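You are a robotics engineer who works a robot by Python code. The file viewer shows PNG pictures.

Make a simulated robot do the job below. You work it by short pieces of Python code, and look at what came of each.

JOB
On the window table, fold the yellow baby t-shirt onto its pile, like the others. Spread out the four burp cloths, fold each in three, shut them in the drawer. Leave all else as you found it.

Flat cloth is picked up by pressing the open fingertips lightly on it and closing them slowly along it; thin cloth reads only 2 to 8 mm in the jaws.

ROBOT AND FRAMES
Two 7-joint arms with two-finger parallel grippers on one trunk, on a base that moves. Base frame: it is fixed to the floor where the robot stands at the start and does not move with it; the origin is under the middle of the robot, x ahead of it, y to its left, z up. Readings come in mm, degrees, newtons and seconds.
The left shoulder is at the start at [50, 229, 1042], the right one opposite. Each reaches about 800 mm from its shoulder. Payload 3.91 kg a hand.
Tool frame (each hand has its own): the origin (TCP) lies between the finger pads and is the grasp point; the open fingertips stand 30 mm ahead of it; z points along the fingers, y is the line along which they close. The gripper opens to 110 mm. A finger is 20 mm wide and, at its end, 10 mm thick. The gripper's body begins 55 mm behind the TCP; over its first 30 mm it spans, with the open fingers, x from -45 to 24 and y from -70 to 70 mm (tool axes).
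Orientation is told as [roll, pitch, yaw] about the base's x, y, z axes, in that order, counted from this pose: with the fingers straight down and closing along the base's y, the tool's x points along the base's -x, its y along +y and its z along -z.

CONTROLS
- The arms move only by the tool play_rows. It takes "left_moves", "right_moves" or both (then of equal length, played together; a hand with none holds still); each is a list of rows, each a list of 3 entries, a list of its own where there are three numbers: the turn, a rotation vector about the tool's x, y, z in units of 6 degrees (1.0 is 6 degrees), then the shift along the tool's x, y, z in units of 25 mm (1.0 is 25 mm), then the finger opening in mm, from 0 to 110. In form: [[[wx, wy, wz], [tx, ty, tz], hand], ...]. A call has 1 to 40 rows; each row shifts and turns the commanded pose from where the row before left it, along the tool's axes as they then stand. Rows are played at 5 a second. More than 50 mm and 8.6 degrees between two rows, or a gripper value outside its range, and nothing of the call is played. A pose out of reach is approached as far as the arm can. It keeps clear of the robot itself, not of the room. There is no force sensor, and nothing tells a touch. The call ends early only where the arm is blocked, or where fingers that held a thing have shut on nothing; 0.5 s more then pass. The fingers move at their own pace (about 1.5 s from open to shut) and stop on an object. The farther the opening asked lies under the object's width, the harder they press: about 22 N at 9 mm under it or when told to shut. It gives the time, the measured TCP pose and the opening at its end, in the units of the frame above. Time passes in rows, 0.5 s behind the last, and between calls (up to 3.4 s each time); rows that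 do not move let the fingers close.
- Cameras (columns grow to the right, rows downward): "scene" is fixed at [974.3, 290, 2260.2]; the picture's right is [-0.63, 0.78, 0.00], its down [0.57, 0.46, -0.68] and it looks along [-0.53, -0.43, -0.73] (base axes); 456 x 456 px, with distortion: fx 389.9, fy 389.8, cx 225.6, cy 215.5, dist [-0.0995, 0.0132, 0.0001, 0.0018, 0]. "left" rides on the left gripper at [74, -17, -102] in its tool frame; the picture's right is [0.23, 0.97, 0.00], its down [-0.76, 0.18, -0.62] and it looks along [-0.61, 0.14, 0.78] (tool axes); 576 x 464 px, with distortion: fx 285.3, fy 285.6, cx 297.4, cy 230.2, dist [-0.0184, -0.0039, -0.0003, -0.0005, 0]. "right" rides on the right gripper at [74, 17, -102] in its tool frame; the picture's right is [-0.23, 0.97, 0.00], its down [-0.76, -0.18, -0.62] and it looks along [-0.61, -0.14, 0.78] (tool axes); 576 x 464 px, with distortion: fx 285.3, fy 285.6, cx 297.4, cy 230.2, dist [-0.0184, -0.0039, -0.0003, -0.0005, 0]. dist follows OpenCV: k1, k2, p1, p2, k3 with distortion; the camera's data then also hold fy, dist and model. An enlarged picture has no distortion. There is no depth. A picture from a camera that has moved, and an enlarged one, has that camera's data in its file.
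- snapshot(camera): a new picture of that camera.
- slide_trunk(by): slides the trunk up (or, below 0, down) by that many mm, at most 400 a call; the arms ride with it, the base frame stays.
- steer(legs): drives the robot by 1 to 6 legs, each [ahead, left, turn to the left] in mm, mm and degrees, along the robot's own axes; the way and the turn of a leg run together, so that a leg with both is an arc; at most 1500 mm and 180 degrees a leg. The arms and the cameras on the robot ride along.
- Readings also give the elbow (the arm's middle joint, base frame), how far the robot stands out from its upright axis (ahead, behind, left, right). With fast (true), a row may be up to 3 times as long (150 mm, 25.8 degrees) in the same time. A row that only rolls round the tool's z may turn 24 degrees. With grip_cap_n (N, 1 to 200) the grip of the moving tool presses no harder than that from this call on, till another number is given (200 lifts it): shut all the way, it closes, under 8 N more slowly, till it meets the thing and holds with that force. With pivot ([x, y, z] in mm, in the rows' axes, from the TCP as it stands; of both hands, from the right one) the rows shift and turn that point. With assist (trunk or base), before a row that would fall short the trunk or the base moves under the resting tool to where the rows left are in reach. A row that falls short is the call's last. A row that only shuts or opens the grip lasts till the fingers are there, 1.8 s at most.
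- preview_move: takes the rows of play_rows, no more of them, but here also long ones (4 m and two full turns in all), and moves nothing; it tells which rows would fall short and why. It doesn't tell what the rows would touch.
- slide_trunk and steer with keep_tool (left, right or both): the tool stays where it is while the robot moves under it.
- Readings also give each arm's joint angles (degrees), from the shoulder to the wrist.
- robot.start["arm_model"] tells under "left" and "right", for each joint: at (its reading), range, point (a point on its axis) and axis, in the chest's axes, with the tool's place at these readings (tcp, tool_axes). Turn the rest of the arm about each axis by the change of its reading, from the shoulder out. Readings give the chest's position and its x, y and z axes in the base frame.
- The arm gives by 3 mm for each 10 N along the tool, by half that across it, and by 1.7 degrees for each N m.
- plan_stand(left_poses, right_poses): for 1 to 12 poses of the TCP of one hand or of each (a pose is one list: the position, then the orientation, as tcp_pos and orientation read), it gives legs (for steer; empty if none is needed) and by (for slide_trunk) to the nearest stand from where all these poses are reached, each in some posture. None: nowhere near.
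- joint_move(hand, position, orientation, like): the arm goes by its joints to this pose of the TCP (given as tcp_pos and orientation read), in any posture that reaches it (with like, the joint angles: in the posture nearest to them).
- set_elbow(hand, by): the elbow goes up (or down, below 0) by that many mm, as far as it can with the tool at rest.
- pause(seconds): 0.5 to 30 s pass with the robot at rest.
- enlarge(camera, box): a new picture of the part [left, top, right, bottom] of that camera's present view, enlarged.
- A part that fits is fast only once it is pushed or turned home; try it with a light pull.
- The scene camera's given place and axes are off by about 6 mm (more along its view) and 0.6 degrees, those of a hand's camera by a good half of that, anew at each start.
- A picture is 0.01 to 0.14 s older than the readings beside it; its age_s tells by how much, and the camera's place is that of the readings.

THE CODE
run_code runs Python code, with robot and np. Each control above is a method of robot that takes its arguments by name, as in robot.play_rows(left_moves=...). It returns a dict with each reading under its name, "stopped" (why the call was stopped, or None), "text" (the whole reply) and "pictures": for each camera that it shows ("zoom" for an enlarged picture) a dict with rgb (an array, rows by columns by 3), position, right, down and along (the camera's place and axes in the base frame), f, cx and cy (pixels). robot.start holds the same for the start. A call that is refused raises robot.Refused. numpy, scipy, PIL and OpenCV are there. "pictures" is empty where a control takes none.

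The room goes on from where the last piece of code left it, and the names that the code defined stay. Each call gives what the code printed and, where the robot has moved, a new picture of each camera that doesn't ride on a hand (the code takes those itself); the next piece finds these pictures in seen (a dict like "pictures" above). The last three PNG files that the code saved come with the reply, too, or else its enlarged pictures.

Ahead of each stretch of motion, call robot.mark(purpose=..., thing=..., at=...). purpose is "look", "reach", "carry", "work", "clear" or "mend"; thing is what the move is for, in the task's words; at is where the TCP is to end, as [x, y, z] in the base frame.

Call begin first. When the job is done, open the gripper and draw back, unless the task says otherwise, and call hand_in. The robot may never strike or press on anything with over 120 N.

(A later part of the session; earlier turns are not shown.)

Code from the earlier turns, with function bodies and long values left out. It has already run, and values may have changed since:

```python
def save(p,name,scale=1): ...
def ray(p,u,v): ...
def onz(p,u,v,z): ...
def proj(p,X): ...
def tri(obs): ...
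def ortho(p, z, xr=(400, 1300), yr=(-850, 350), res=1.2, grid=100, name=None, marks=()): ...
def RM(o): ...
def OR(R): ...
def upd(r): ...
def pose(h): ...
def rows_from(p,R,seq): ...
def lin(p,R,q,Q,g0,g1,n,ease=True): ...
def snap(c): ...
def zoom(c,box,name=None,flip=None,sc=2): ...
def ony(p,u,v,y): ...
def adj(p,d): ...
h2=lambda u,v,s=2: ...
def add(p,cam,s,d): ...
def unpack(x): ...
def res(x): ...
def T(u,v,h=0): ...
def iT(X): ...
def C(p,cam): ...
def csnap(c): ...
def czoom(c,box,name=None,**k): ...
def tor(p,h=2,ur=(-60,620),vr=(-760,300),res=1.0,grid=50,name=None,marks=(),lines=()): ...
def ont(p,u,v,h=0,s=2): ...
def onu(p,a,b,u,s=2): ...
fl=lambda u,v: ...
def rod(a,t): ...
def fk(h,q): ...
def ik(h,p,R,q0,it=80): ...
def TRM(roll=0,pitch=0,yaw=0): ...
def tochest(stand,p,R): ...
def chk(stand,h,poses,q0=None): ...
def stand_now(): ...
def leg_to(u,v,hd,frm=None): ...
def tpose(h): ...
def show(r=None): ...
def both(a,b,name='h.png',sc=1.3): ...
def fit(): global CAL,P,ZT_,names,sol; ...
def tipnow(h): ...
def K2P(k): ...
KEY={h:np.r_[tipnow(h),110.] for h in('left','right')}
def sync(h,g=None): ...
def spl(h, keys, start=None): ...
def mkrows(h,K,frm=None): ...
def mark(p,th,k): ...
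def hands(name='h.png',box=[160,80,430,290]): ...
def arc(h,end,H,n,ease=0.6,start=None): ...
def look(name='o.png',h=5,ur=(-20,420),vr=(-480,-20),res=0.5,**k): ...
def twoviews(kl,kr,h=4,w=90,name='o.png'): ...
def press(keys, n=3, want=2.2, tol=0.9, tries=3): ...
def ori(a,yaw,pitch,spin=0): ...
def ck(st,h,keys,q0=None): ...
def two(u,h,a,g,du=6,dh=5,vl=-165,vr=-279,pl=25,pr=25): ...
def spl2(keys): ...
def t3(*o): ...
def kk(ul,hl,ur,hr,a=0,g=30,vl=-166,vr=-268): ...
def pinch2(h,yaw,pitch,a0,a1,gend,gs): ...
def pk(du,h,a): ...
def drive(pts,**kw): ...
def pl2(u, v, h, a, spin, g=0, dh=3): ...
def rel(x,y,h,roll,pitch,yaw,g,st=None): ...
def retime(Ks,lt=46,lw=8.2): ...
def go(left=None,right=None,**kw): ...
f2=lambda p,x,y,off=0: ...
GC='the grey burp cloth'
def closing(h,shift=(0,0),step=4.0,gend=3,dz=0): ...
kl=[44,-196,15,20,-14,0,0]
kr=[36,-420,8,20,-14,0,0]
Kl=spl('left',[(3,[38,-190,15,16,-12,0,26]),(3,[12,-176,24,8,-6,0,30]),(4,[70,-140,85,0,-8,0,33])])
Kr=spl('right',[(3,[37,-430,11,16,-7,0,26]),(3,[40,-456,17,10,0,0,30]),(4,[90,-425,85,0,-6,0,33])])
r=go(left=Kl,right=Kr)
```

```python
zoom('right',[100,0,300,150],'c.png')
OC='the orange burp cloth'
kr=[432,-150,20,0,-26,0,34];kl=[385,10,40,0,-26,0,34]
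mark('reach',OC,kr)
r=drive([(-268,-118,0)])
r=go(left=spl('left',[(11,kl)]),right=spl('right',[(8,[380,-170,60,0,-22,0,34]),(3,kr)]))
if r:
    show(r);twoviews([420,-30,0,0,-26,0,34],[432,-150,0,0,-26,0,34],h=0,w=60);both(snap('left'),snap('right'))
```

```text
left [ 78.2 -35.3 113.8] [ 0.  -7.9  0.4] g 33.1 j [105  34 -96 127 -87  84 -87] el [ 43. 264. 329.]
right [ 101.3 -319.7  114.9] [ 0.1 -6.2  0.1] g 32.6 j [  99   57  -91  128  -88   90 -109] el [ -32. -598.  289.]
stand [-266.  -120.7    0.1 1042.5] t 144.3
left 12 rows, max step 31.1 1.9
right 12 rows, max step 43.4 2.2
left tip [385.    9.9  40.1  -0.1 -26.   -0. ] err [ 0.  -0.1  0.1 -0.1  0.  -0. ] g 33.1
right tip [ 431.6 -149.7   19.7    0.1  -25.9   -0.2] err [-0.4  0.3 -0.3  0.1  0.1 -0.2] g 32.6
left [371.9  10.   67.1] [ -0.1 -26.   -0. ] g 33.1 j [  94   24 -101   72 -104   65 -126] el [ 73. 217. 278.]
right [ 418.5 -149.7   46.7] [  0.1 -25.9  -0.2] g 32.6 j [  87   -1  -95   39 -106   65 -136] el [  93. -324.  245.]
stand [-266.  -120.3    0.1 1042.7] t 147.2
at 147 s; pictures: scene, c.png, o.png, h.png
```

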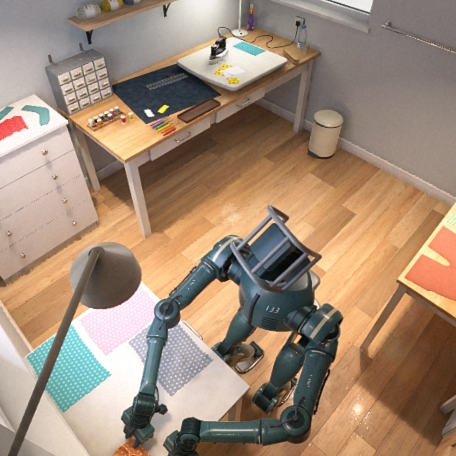

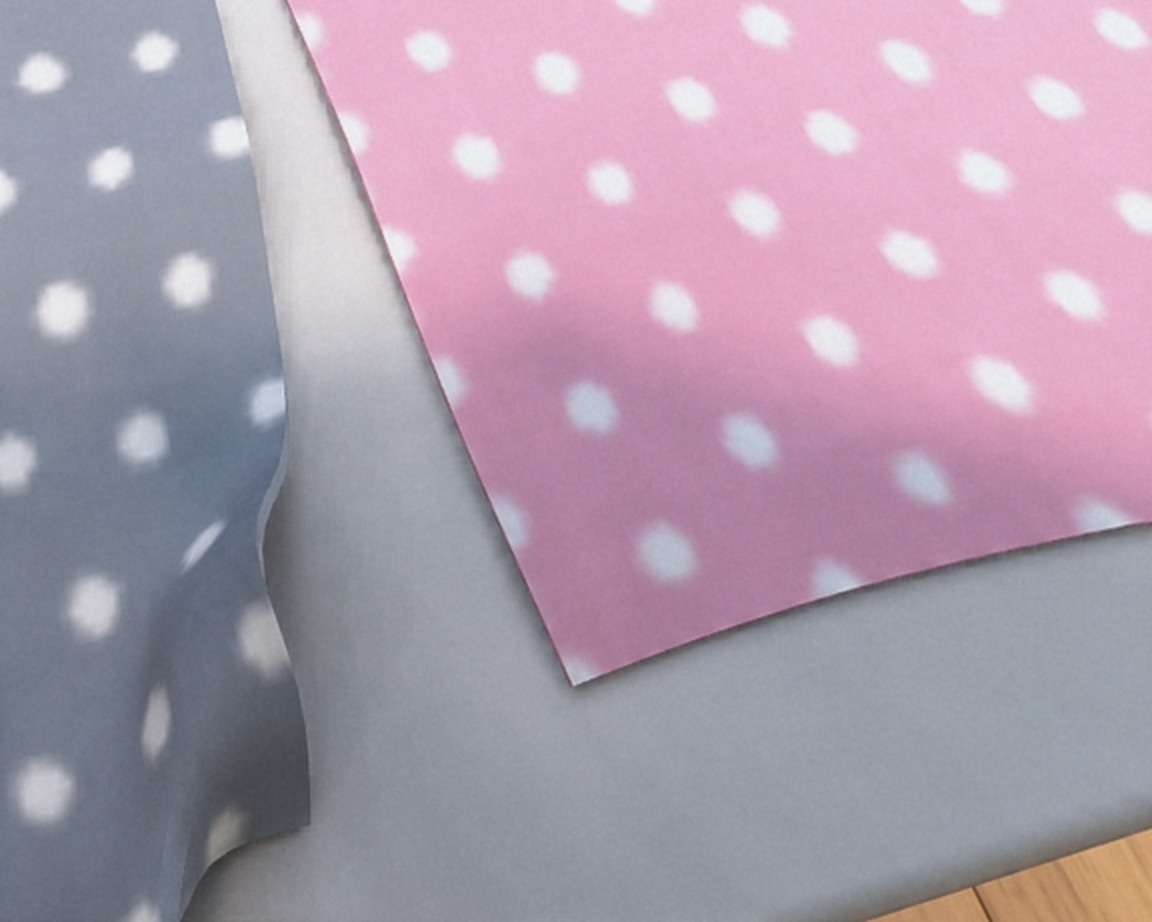

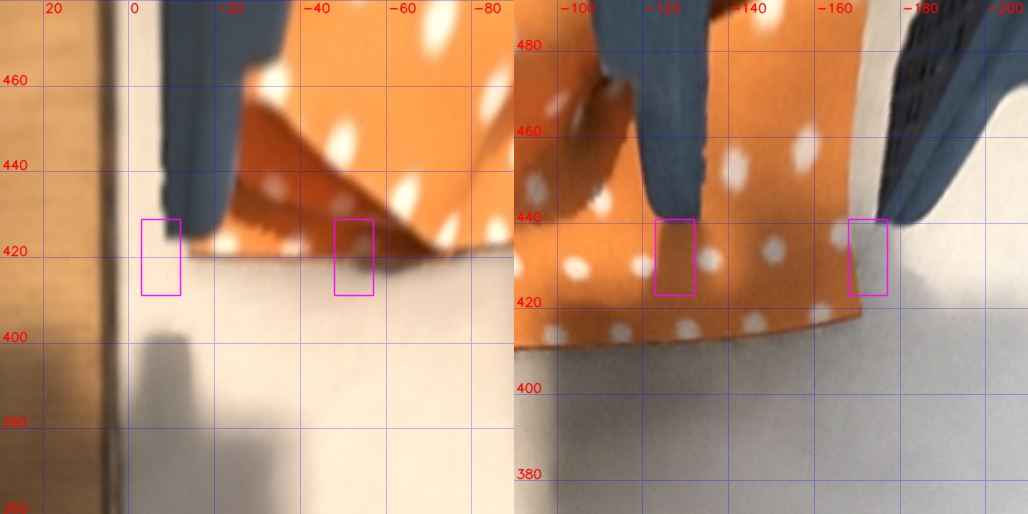

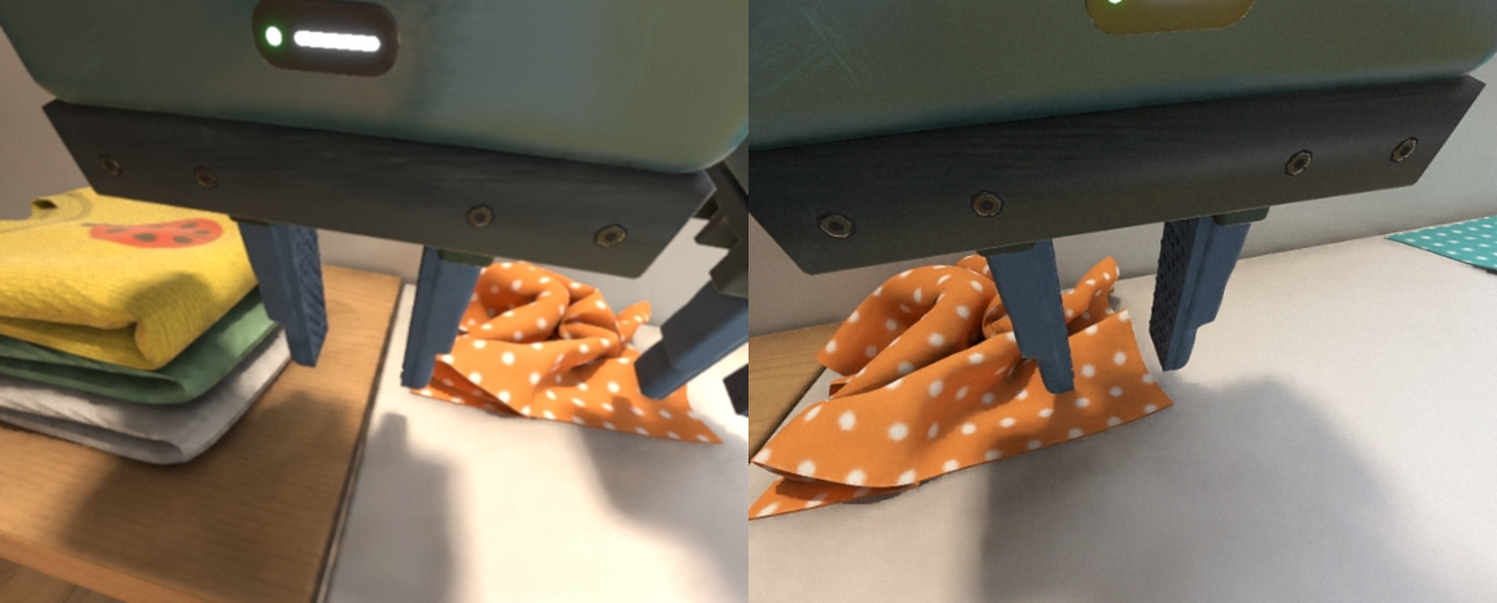

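```python
KEY['right'][6]=KEY['left'][6]=33
kr=[438,-154,0,2,-26,0,33]
mark('reach',OC,kr)
press(dict(right=kr),n=3,want=2.0)
a=zoom('right',[160,80,430,290])
mark('work',OC,[438,-139,0,2,-26,0,0])
r=go(right=closing('right',(0,15)),quiet=True)
b=zoom('right',[160,80,430,290]);both(a,b)
```

```text
right tip [ 437.8 -153.5    2.9    1.9  -26.     0.1] err [-0.2  0.5  2.9 -0.1  0.   0.1] g 32.6
right tip [ 438.6 -138.8    2.4    2.   -26.2   -0. ] err [ 0.6  0.2  2.4  0.  -0.2 -0. ] g 2.4
at 151 s; pictures: scene, h.png
```

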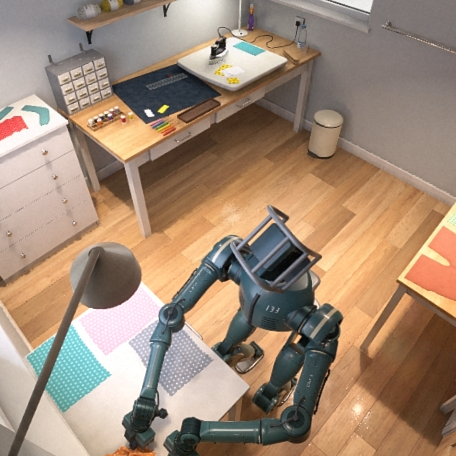

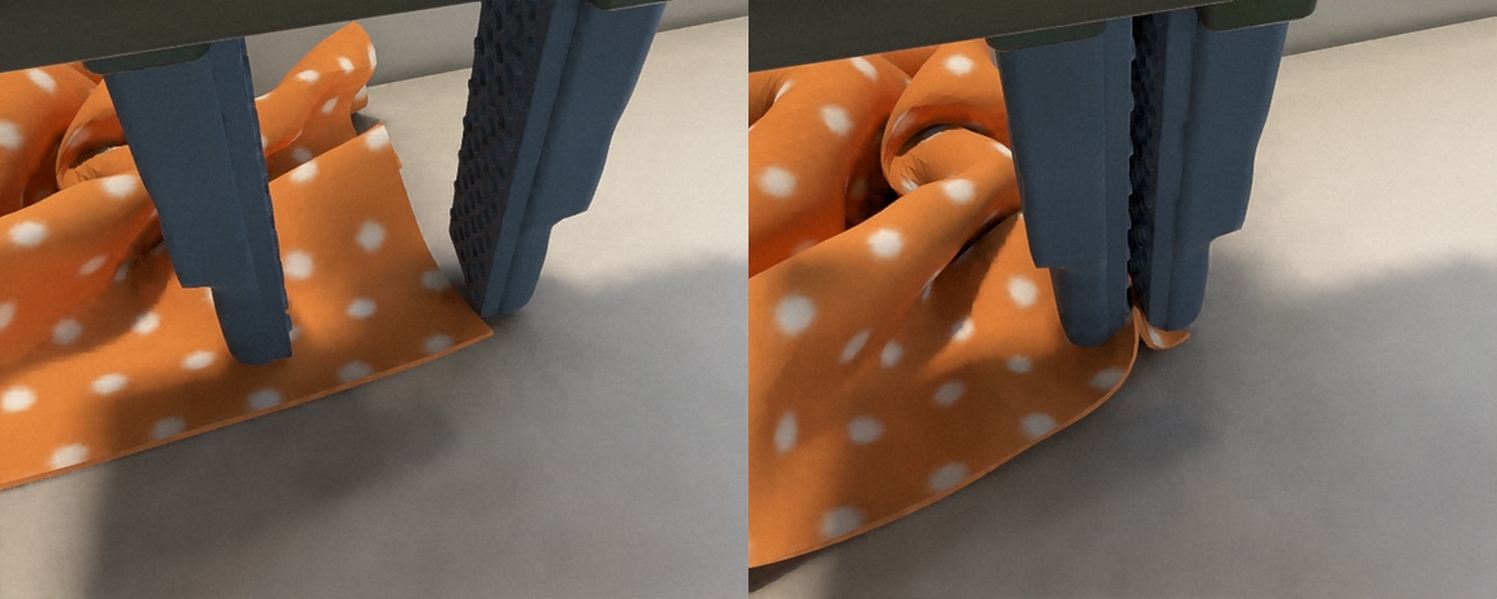

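```python
kr=[418,-222,14,0,-28,0,0];kl=[398,-28,30,0,-24,0,33]
mark('work',OC,kr)
r=go(left=spl('left',[(7,kl)]),right=spl('right',[(2,[436,-148,12,1,-26,0,0]),(5,kr)]))
a=snap('left');both(a,snap('right'));tor(a,4.5,ur=(360,500),vr=(-140,20),res=0.2,grid=10,name='o.png');
```

```text
left 7 rows, max step 7.4 0.4
right 7 rows, max step 20.9 0.6
left tip [397.5 -28.   29.9  -0.  -23.8  -0.1] err [-0.5 -0.  -0.1  0.   0.2 -0.1] g 33.1
right tip [ 418.  -221.8   14.6    0.2  -27.9   -0. ] err [ 0.   0.2  0.6  0.2  0.1 -0. ] g 2.4
at 153 s; pictures: scene, h.png, o.png
```

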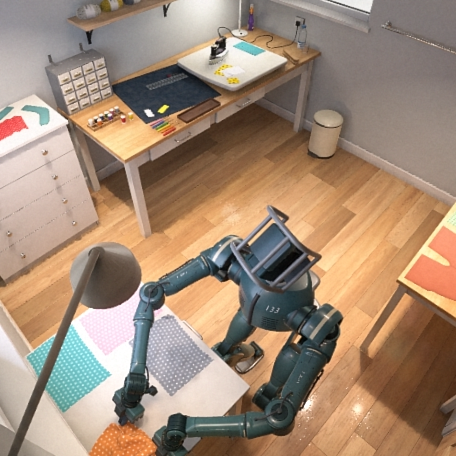

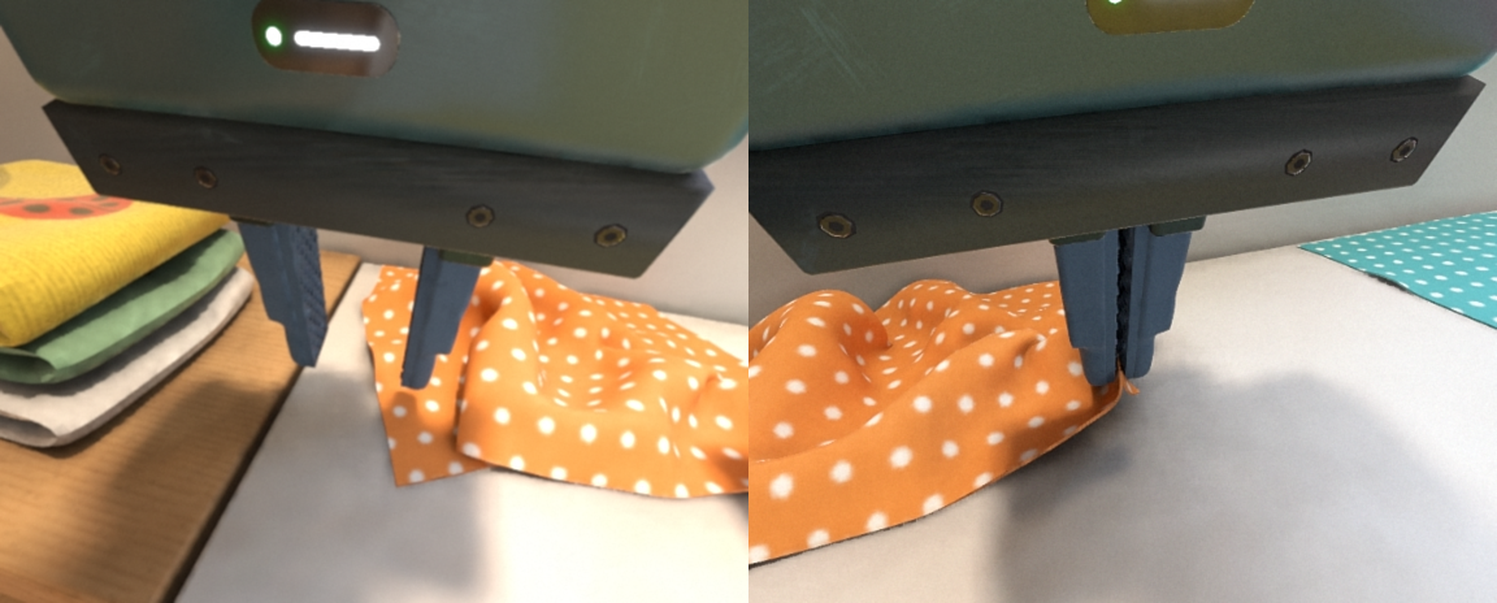

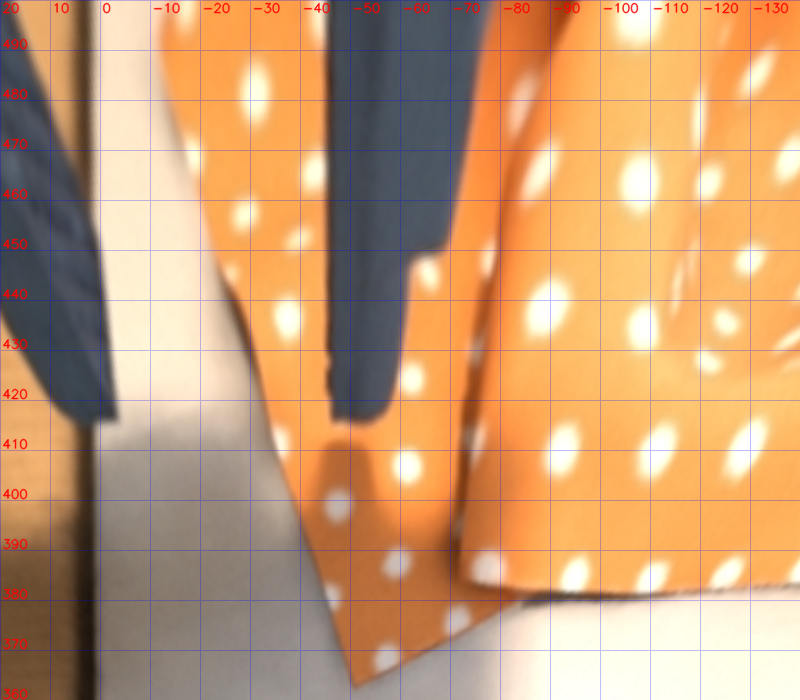

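```python
kl=[387.5,-61,6.3,-2,-22,15,33]
mark('reach',OC,kl)
go(left=spl('left',[(3,[382.7,-42,12,-2,-22,15,33]),(3,[387.5,-61,10.5,-2,-22,15,33])]),right=spl('right',[(3,KEY['right']),(3,[418,-230,14,0,-28,0,0])]),quiet=True)
press(dict(left=kl),n=1,want=2.0)
a=zoom('left',[160,80,430,290],'a.png');tor(a,4.5,ur=(340,440),vr=(-120,-10),res=0.15,grid=10,name='o.png');
```

```text
left tip [387.1 -61.2  10.3  -2.3 -22.   14.9] err [-0.4 -0.2 -0.2 -0.3  0.  -0.1] g 33.1
right tip [ 417.9 -229.6   14.1    0.3  -27.9   -0. ] err [-0.1  0.4  0.1  0.3  0.1 -0. ] g 2.4
left tip [387.2 -61.5   8.5  -2.1 -22.   15.2] err [-0.3 -0.5  2.2 -0.1  0.   0.2] g 33.1
at 156 s; pictures: scene, a.png, o.png
```

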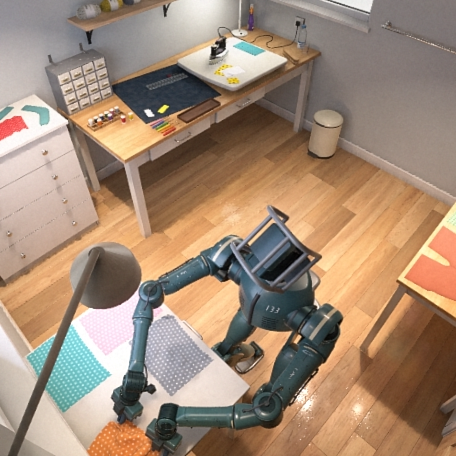

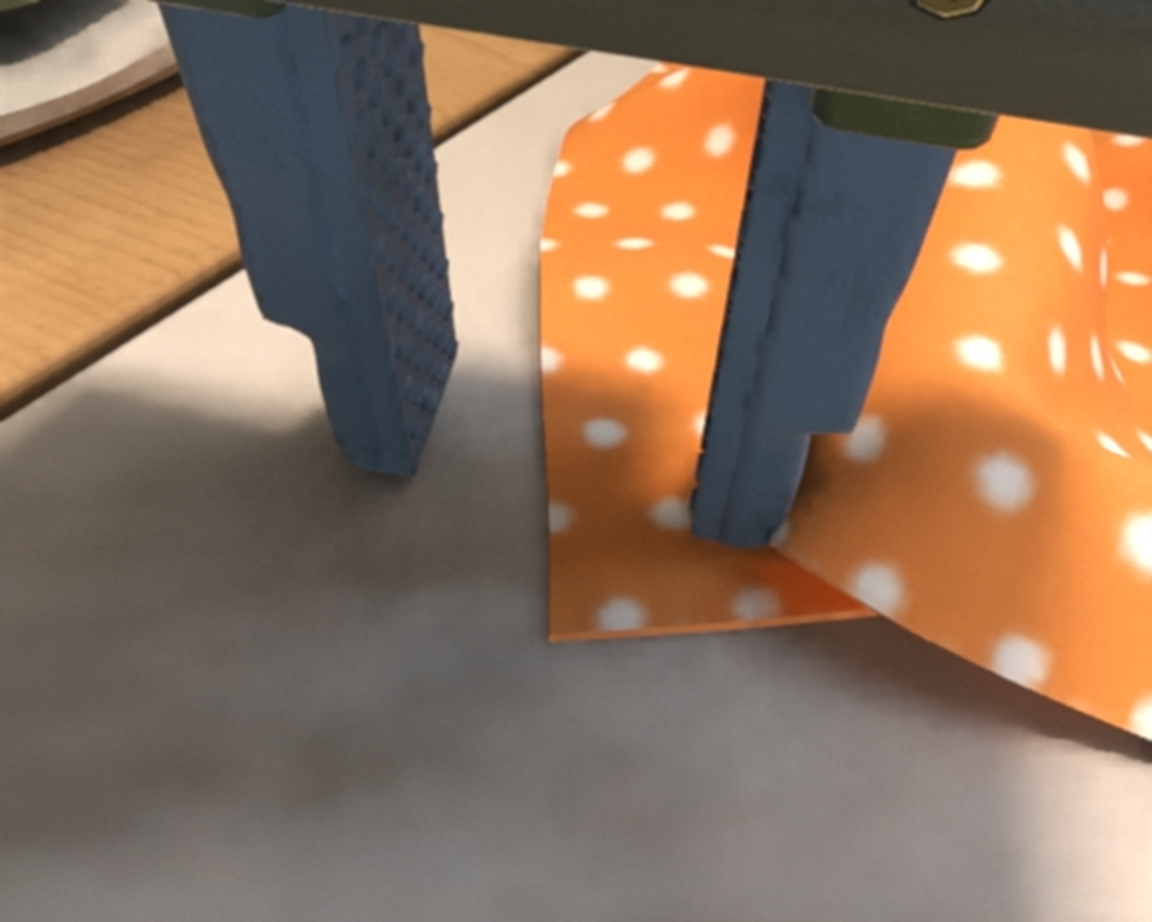

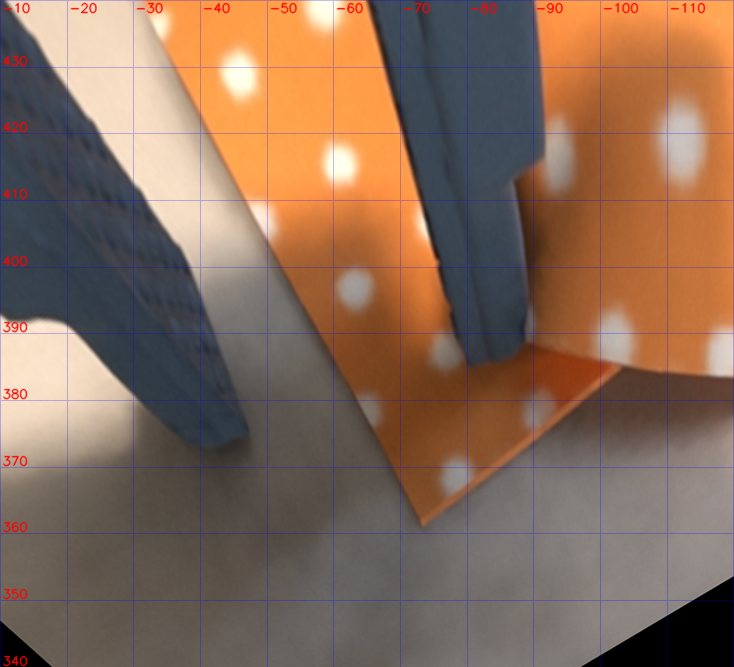

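```python
mark('work',OC,[420,-254,12,0,-28,0,0])
r=go(right=spl('right',[(4,[420,-254,12,0,-28,0,0])]),quiet=True)
a=zoom('left',[60,40,430,290],'a.png');tor(a,4.5,ur=(330,440),vr=(-160,-10),res=0.17,grid=10,name='o.png');ZS=look('o2.png',h=2,ur=(320,570),vr=(-330,-30),res=0.4)
```

```text
right tip [ 420.4 -253.9   12.4    0.3  -27.9   -0. ] err [ 0.4  0.1  0.4  0.3  0.1 -0. ] g 2.4
at 157 s; pictures: scene, a.png, o.png, o2.png
```

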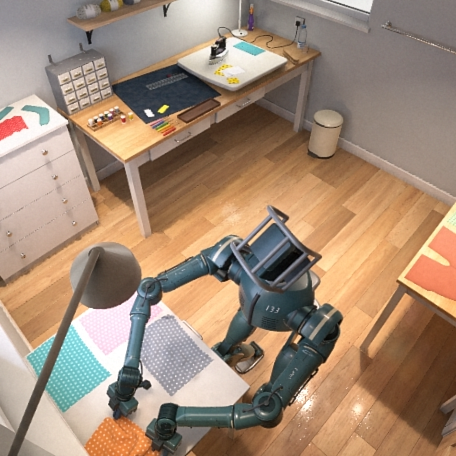

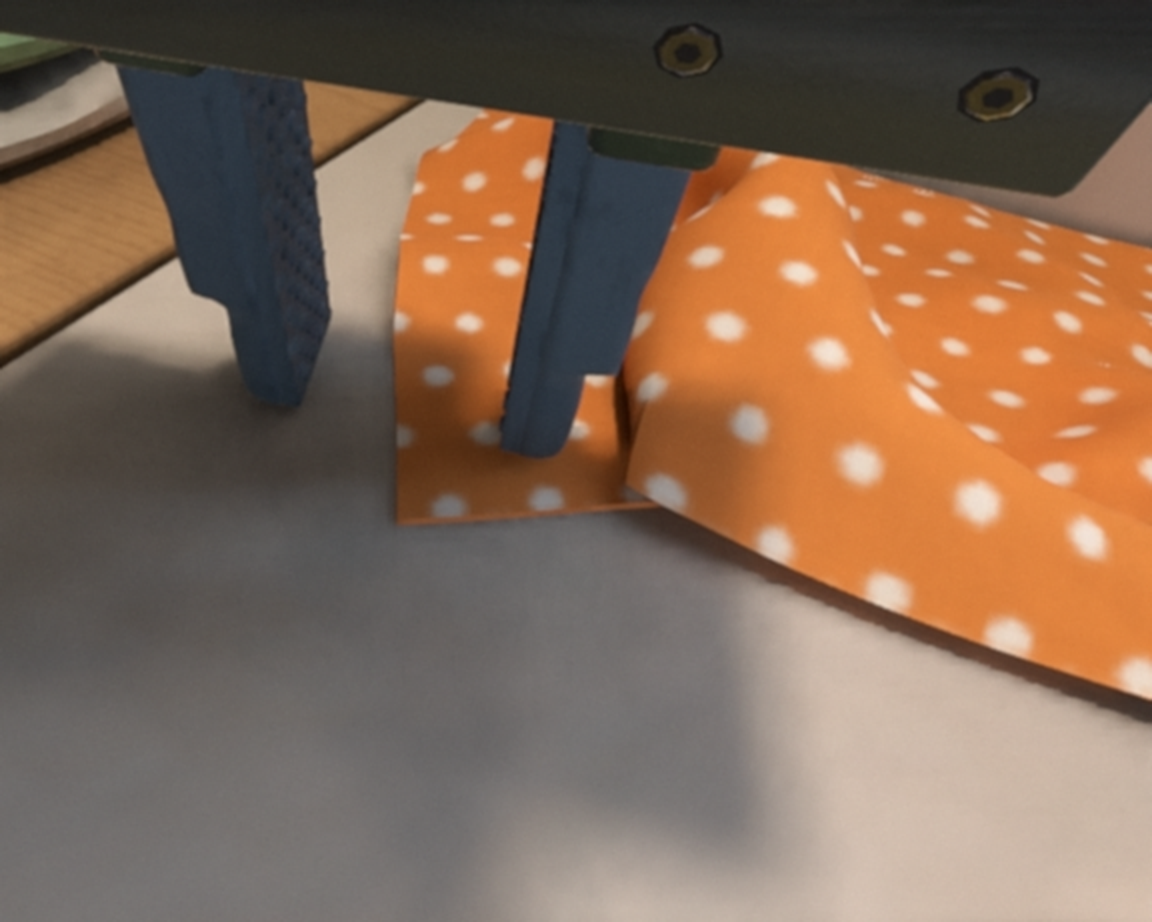

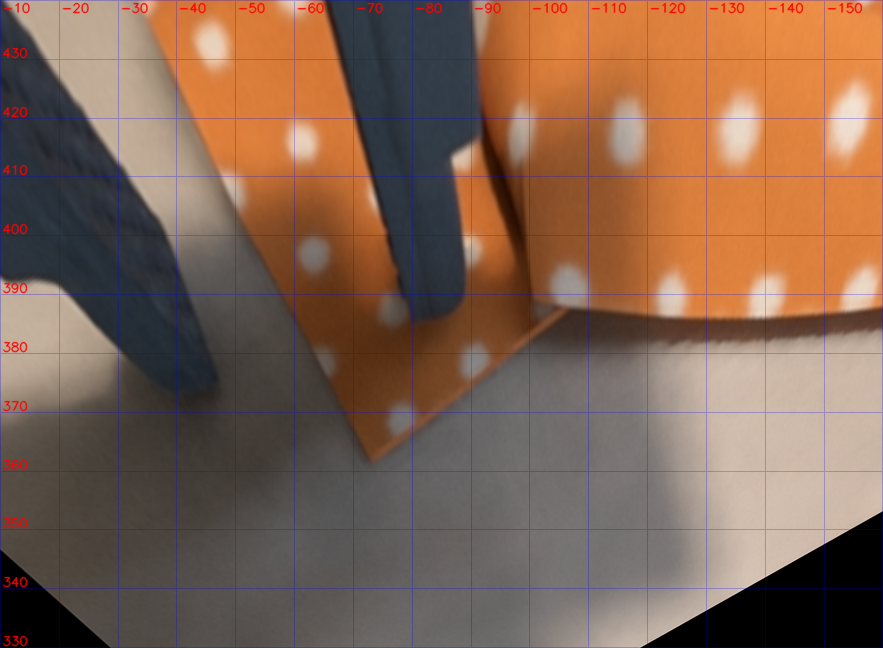

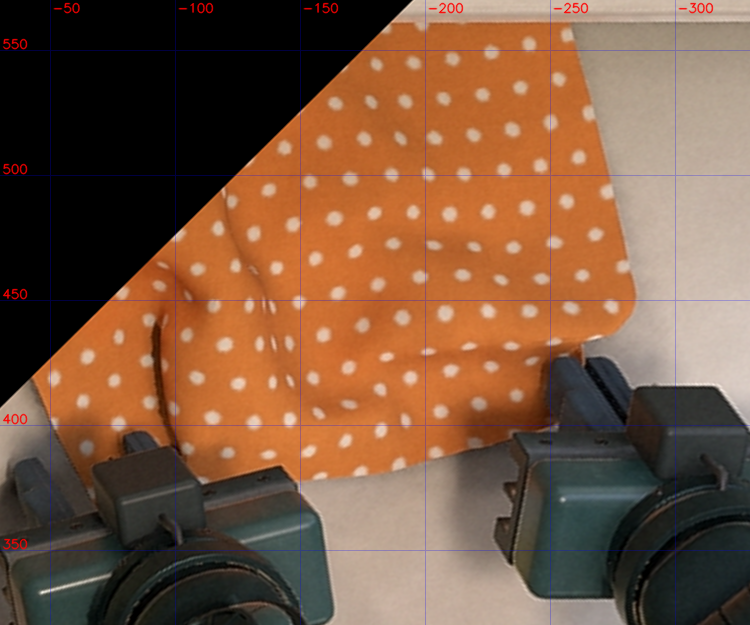

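```python
mark('work',OC,[425,-294,12,0,-30,0,0])
r=go(right=spl('right',[(5,[425,-294,12,0,-30,0,0])]),quiet=True)
a=zoom('left',[60,40,430,290],'a.png');tor(a,4.5,ur=(330,440),vr=(-160,-10),res=0.17,grid=10,name='o.png');
```

```text
right tip [ 425.2 -293.8   12.4    0.   -30.1    0.1] err [ 0.2  0.2  0.4  0.  -0.1  0.1] g 2.4
at 158 s; pictures: scene, a.png, o.png
```

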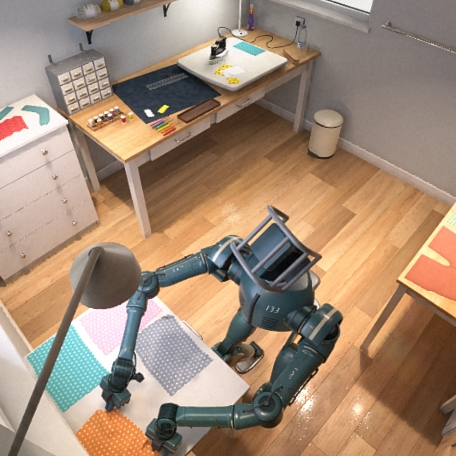

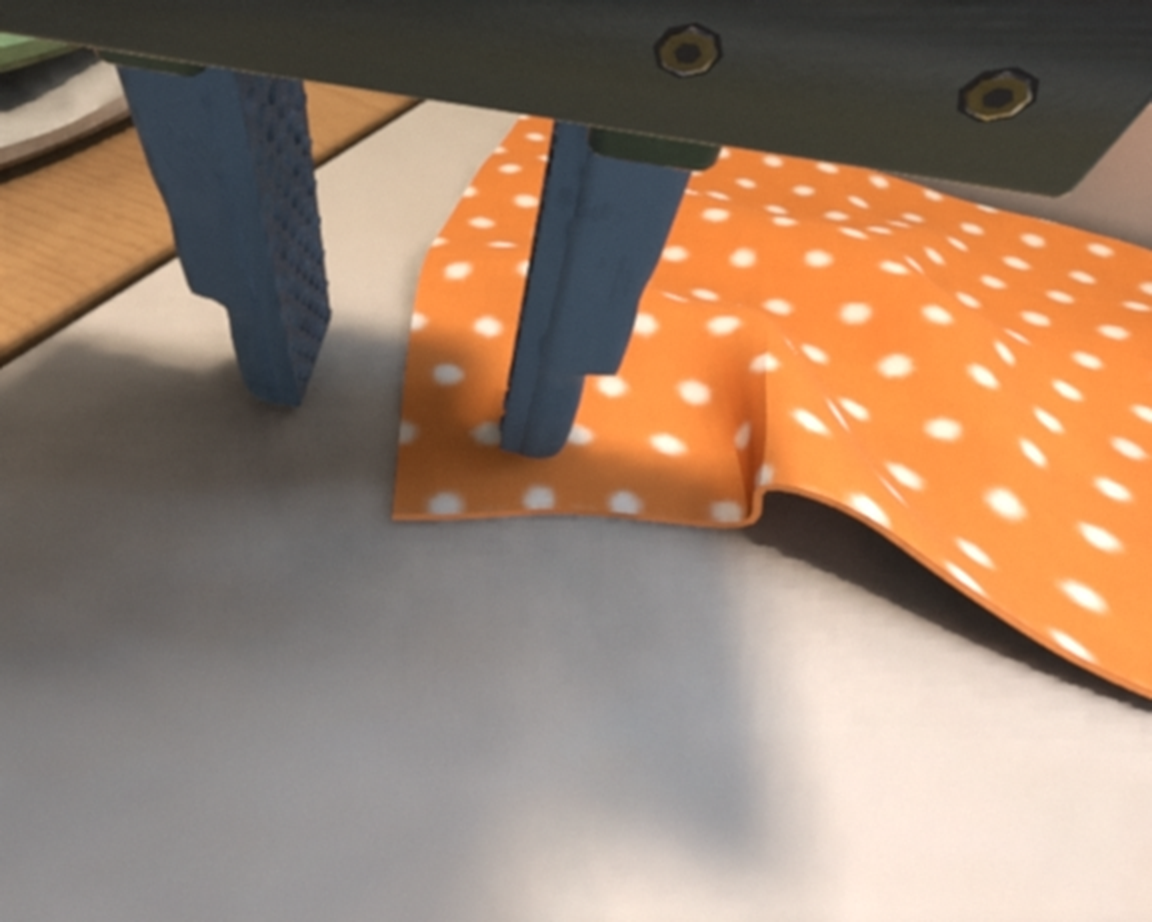

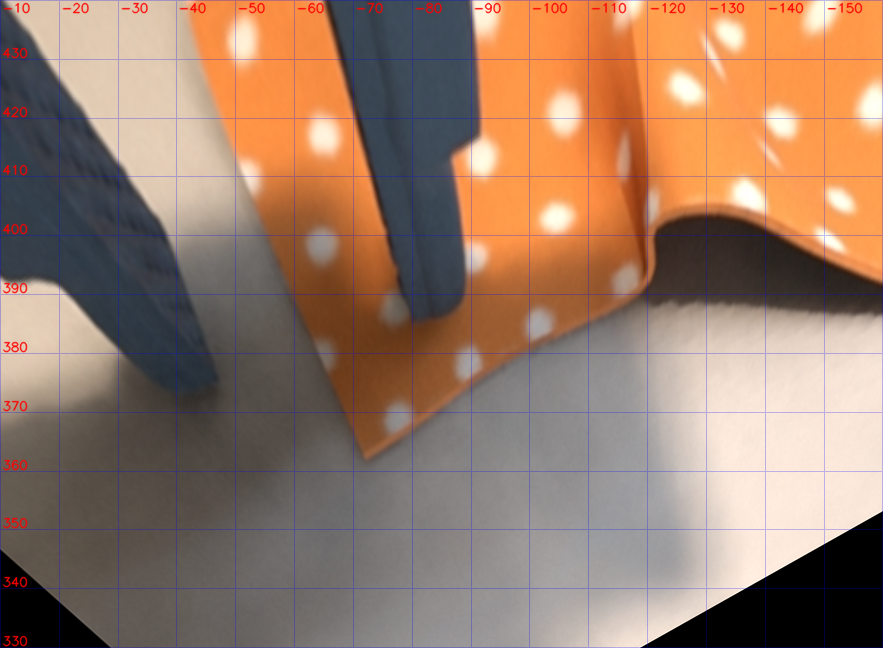

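```python
kl=[387.5,-80,6.3,-2,-22,22,33]
mark('reach',OC,kl)
go(left=spl('left',[(1,[387.5,-62,14,-2,-22,16,33]),(2,[387.5,-79,14,-2,-22,22,33]),(2,kl)]),quiet=True)
a=zoom('left',[160,80,430,290])
mark('work',OC,[393,-94,6.3,-2,-22,22,0])
r=go(left=closing('left',(5.6,-14)),quiet=True)
b=zoom('left',[160,80,430,290]);both(a,b)
```

```text
left tip [387.6 -80.    9.5  -2.1 -22.   22. ] err [ 0.1 -0.   3.2 -0.1  0.  -0. ] g 33.4
left tip [393.2 -94.    9.1  -2.1 -22.2  22. ] err [ 0.1  0.   2.8 -0.1 -0.2 -0. ] g 2.4
at 163 s; pictures: scene, h.png
```

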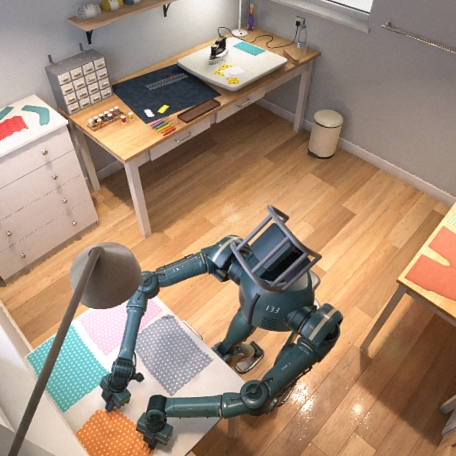

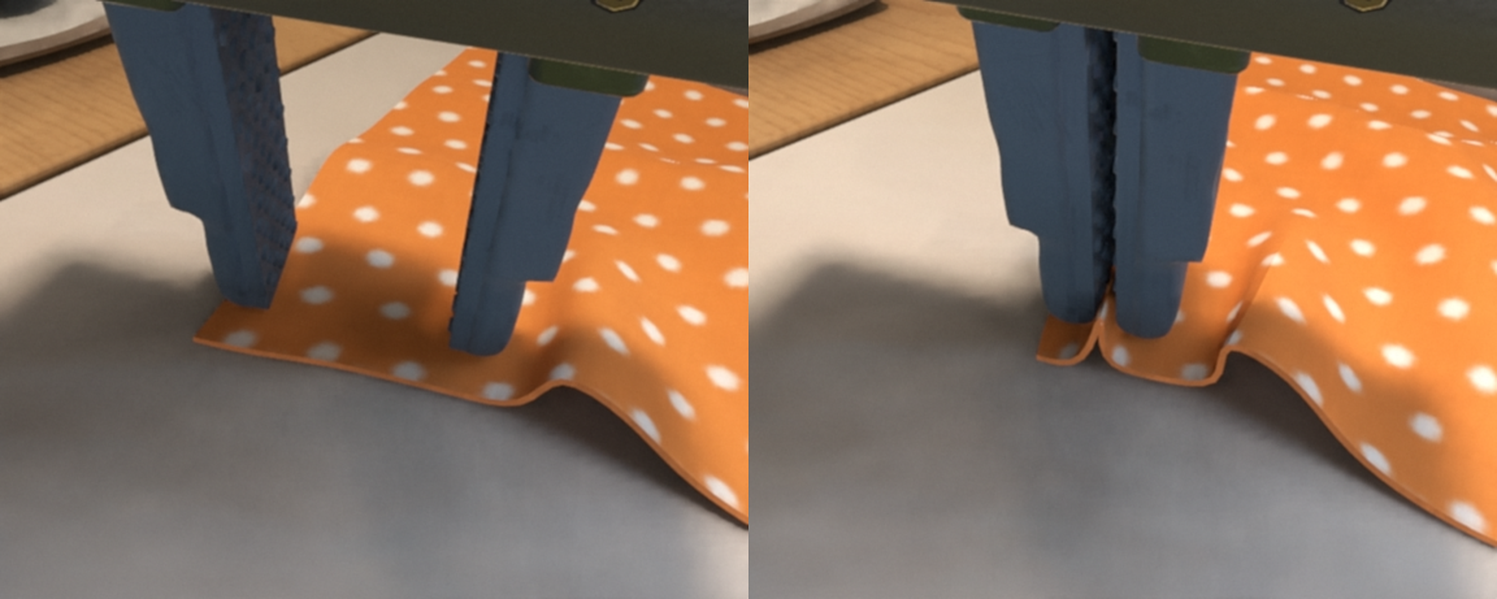

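```python
kl=[271,-52,11,-12,-20,2,0];kr=[265,-259,5,12,-22,0,0]
mark('work',OC,kl)
r=go(left=spl('left',[(5,[398,-72,110,-4,-26,10,0]),(4,[368,-54,125,-6,-26,3,0]),(5,[300,-52,45,-10,-22,2,0]),(3,kl)]),
     right=spl('right',[(5,[402,-277,104,4,-30,0,0]),(4,[362,-261,119,6,-28,0,0]),(5,[294,-259,39,10,-24,0,0]),(3,kr)]))
if r: both(snap('left'),snap('right'));ZS=look(h=2,ur=(180,560),vr=(-420,20))
```

```text
left 17 rows, max step 29.6 3.5
right 17 rows, max step 26.5 1.2
left tip [271.2 -53.4  11.2 -12.  -20.    2.2] err [ 0.2 -1.4  0.2  0.   0.   0.2] g 2.4
right tip [ 265.2 -258.9    5.6   12.   -21.9    0.2] err [0.2 0.1 0.6 0.  0.1 0.2] g 2.4
at 167 s; pictures: scene, h.png, o.png
```

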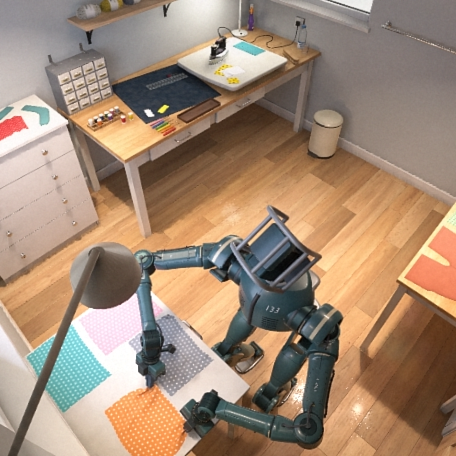

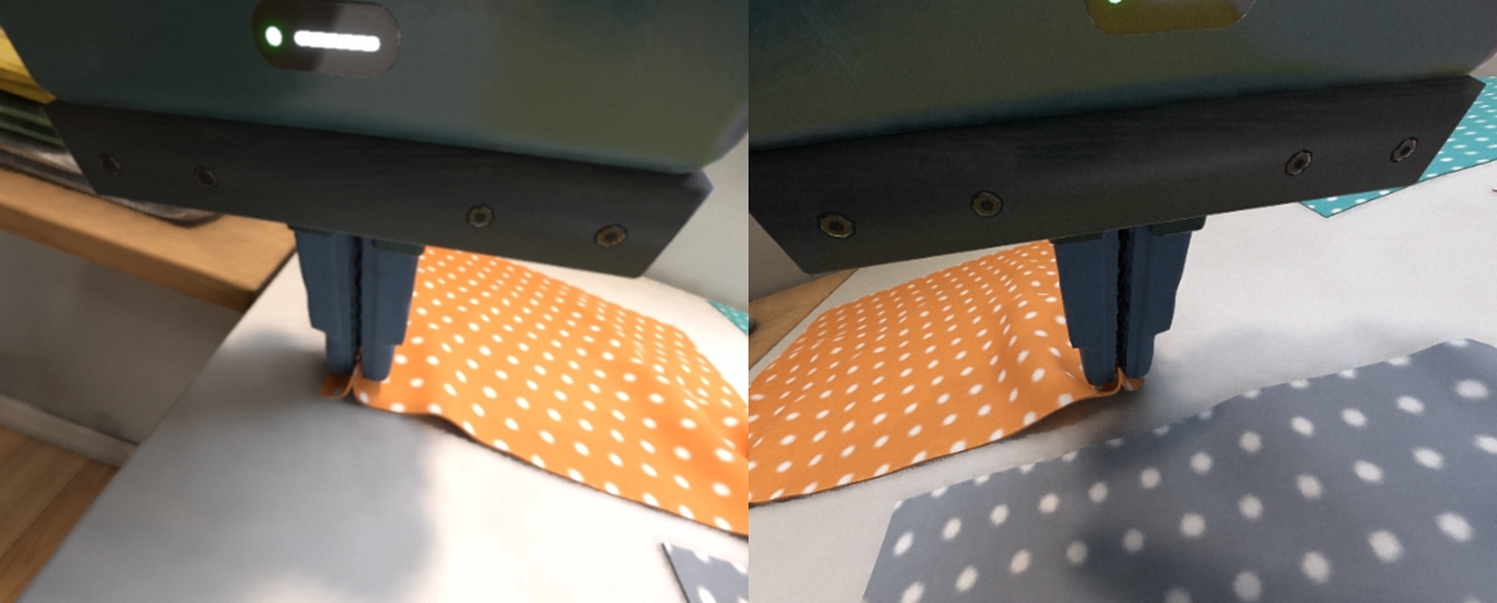

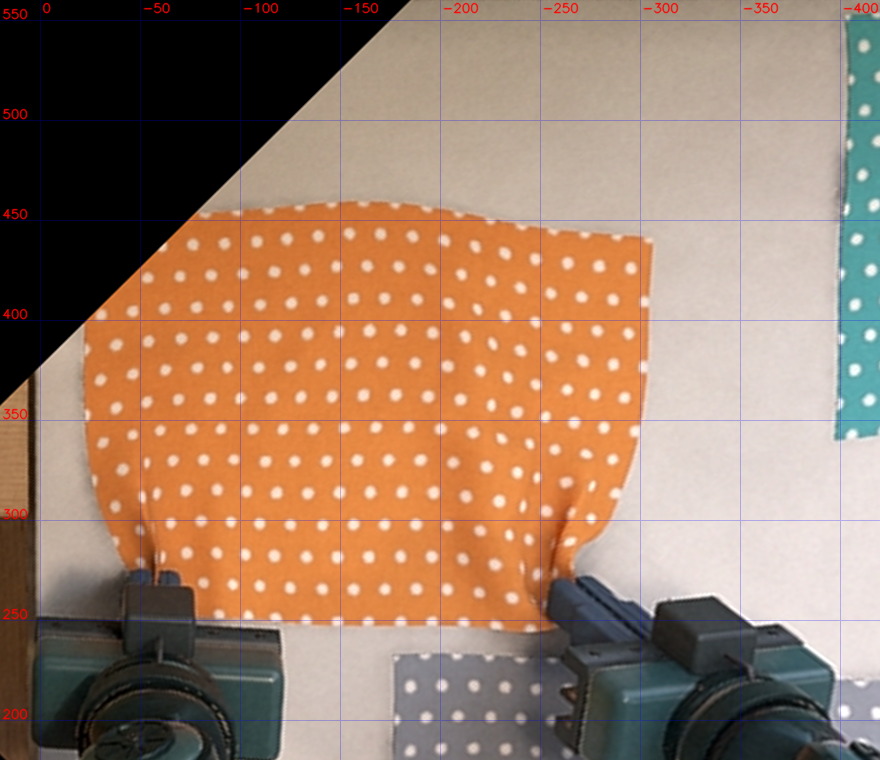

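```python
def unpinch(h,out,hp,ori3,gend=38,up=30,n=5):
    # reverse of a pinch: touch down, open with the inner finger standing still, rise
    k=KEY[h].copy();out=np.array(out,float);K=[np.r_[k[:2],(k[2]+hp)/2,(k[3:6]+ori3)/2,0]]
    gs=[0]+list(np.linspace(13,gend,n))+[gend]
    for i,g in enumerate(gs):
        gn=max(3,gs[min(i+1,len(gs)-1)]);K.append(np.r_[k[:2]+out*(gn-3)/2,hp,ori3,g])
    for s in(0.35,1): q=K[len(gs)].copy();q[2]+=up*s;K.append(q)
    return np.array(K)
mark('clear',OC,[265,-277,31,0,-22,0,38])
r=go(left=unpinch('left',(0,1),7,np.array([-1,-20,1.])),right=unpinch('right',(0,-1),0.8,np.array([1,-22,0.])))
if r: both(snap('left'),snap('right'));ZS=look(h=2,ur=(-20,580),vr=(-720,20),res=0.75)
```

```text
left 10 rows, max step 19.5 5.3
right 10 rows, max step 19.5 5.5
left tip [271.1 -35.2  37.8  -0.9 -19.9   0.9] err [ 0.1 -0.7  0.8  0.1  0.1 -0.1] g 37.7
right tip [ 265.  -275.7   30.9    1.   -21.9   -0. ] err [ 0.   0.8  0.1  0.   0.1 -0. ] g 38.4
at 169 s; pictures: scene, h.png, o.png
```

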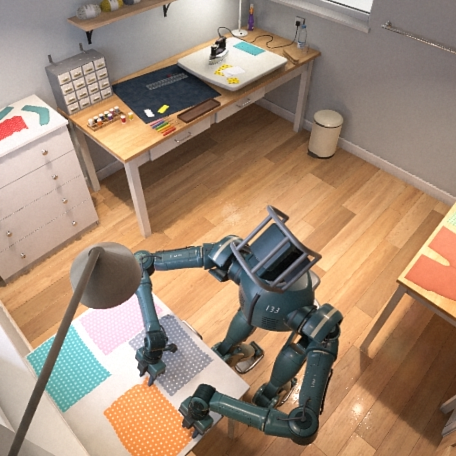

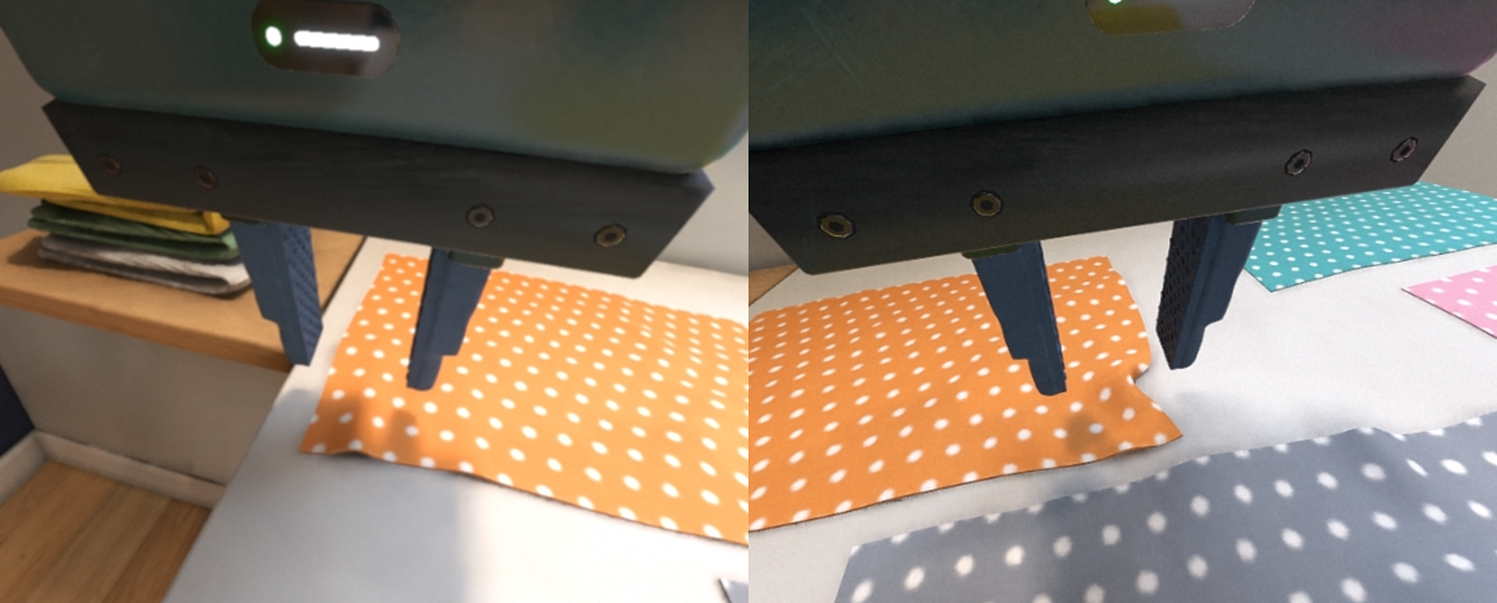

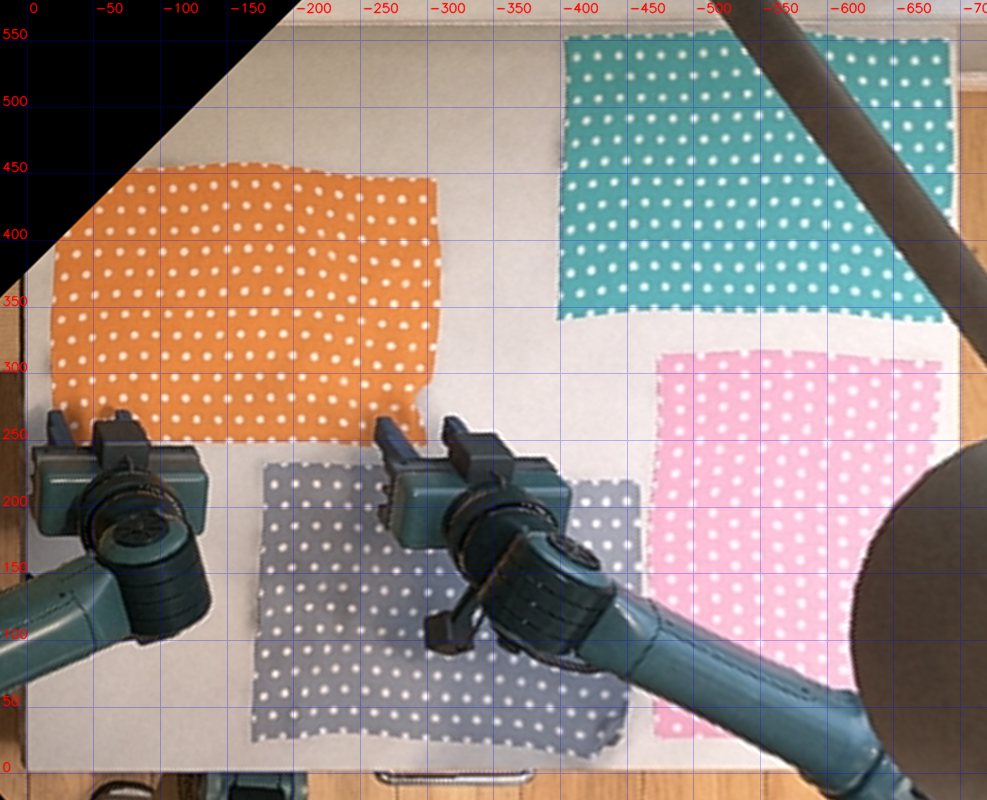

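```python
kl=[42,-428,22,1,-4,0,33];kr=[202,-440,16,1,8,-2,33]
mark('reach',GC,kr)
r=drive([(-290,-325,0)])
r=go(left=spl('left',[(6,[105,-300,48,0,-10,0,33]),(5,kl)]),right=spl('right',[(6,[222,-490,42,0,0,0,33]),(5,kr)]))
if r:
    show(r);twoviews(kl,kr,h=1,w=60);both(snap('left'),snap('right'))
```

```text
left [ 237.3 -243.3   65.7] [ -0.9 -19.9   0.8] g 37.7 j [  96   27 -101   96 -104   74 -108] el [ 41.  25. 290.]
right [ 229.1 -485.2   58.7] [  1.  -22.   -0.1] g 38.4 j [  91   41  -96  104 -110   74 -113] el [   5. -746.  264.]
stand [-290.6 -326.6    0.1 1042.7] t 172.0
left 11 rows, max step 38.2 2.2
right 11 rows, max step 17.1 5.0
left tip [  42.4 -427.5   21.9    0.9   -4.3   -0. ] err [ 0.4  0.5 -0.1 -0.1 -0.3 -0. ] g 34.8
right tip [ 202.1 -440.3   15.8    1.1    7.9   -2. ] err [ 0.1 -0.3 -0.2  0.1 -0.1 -0. ] g 32.4
left [  40.1 -427.9   51.8] [ 0.9 -4.3 -0. ] g 34.8 j [ 94  -3 -97  99 -91  84 -78] el [  66. -136.  281.]
right [ 206.2 -441.    45.5] [ 1.1  7.9 -2. ] g 32.4 j [  88   27  -93   82  -84   90 -123] el [  44. -680.  254.]
stand [-290.6 -326.9    0.1 1043.6] t 175.2
at 175 s; pictures: scene, o.png, h.png
```

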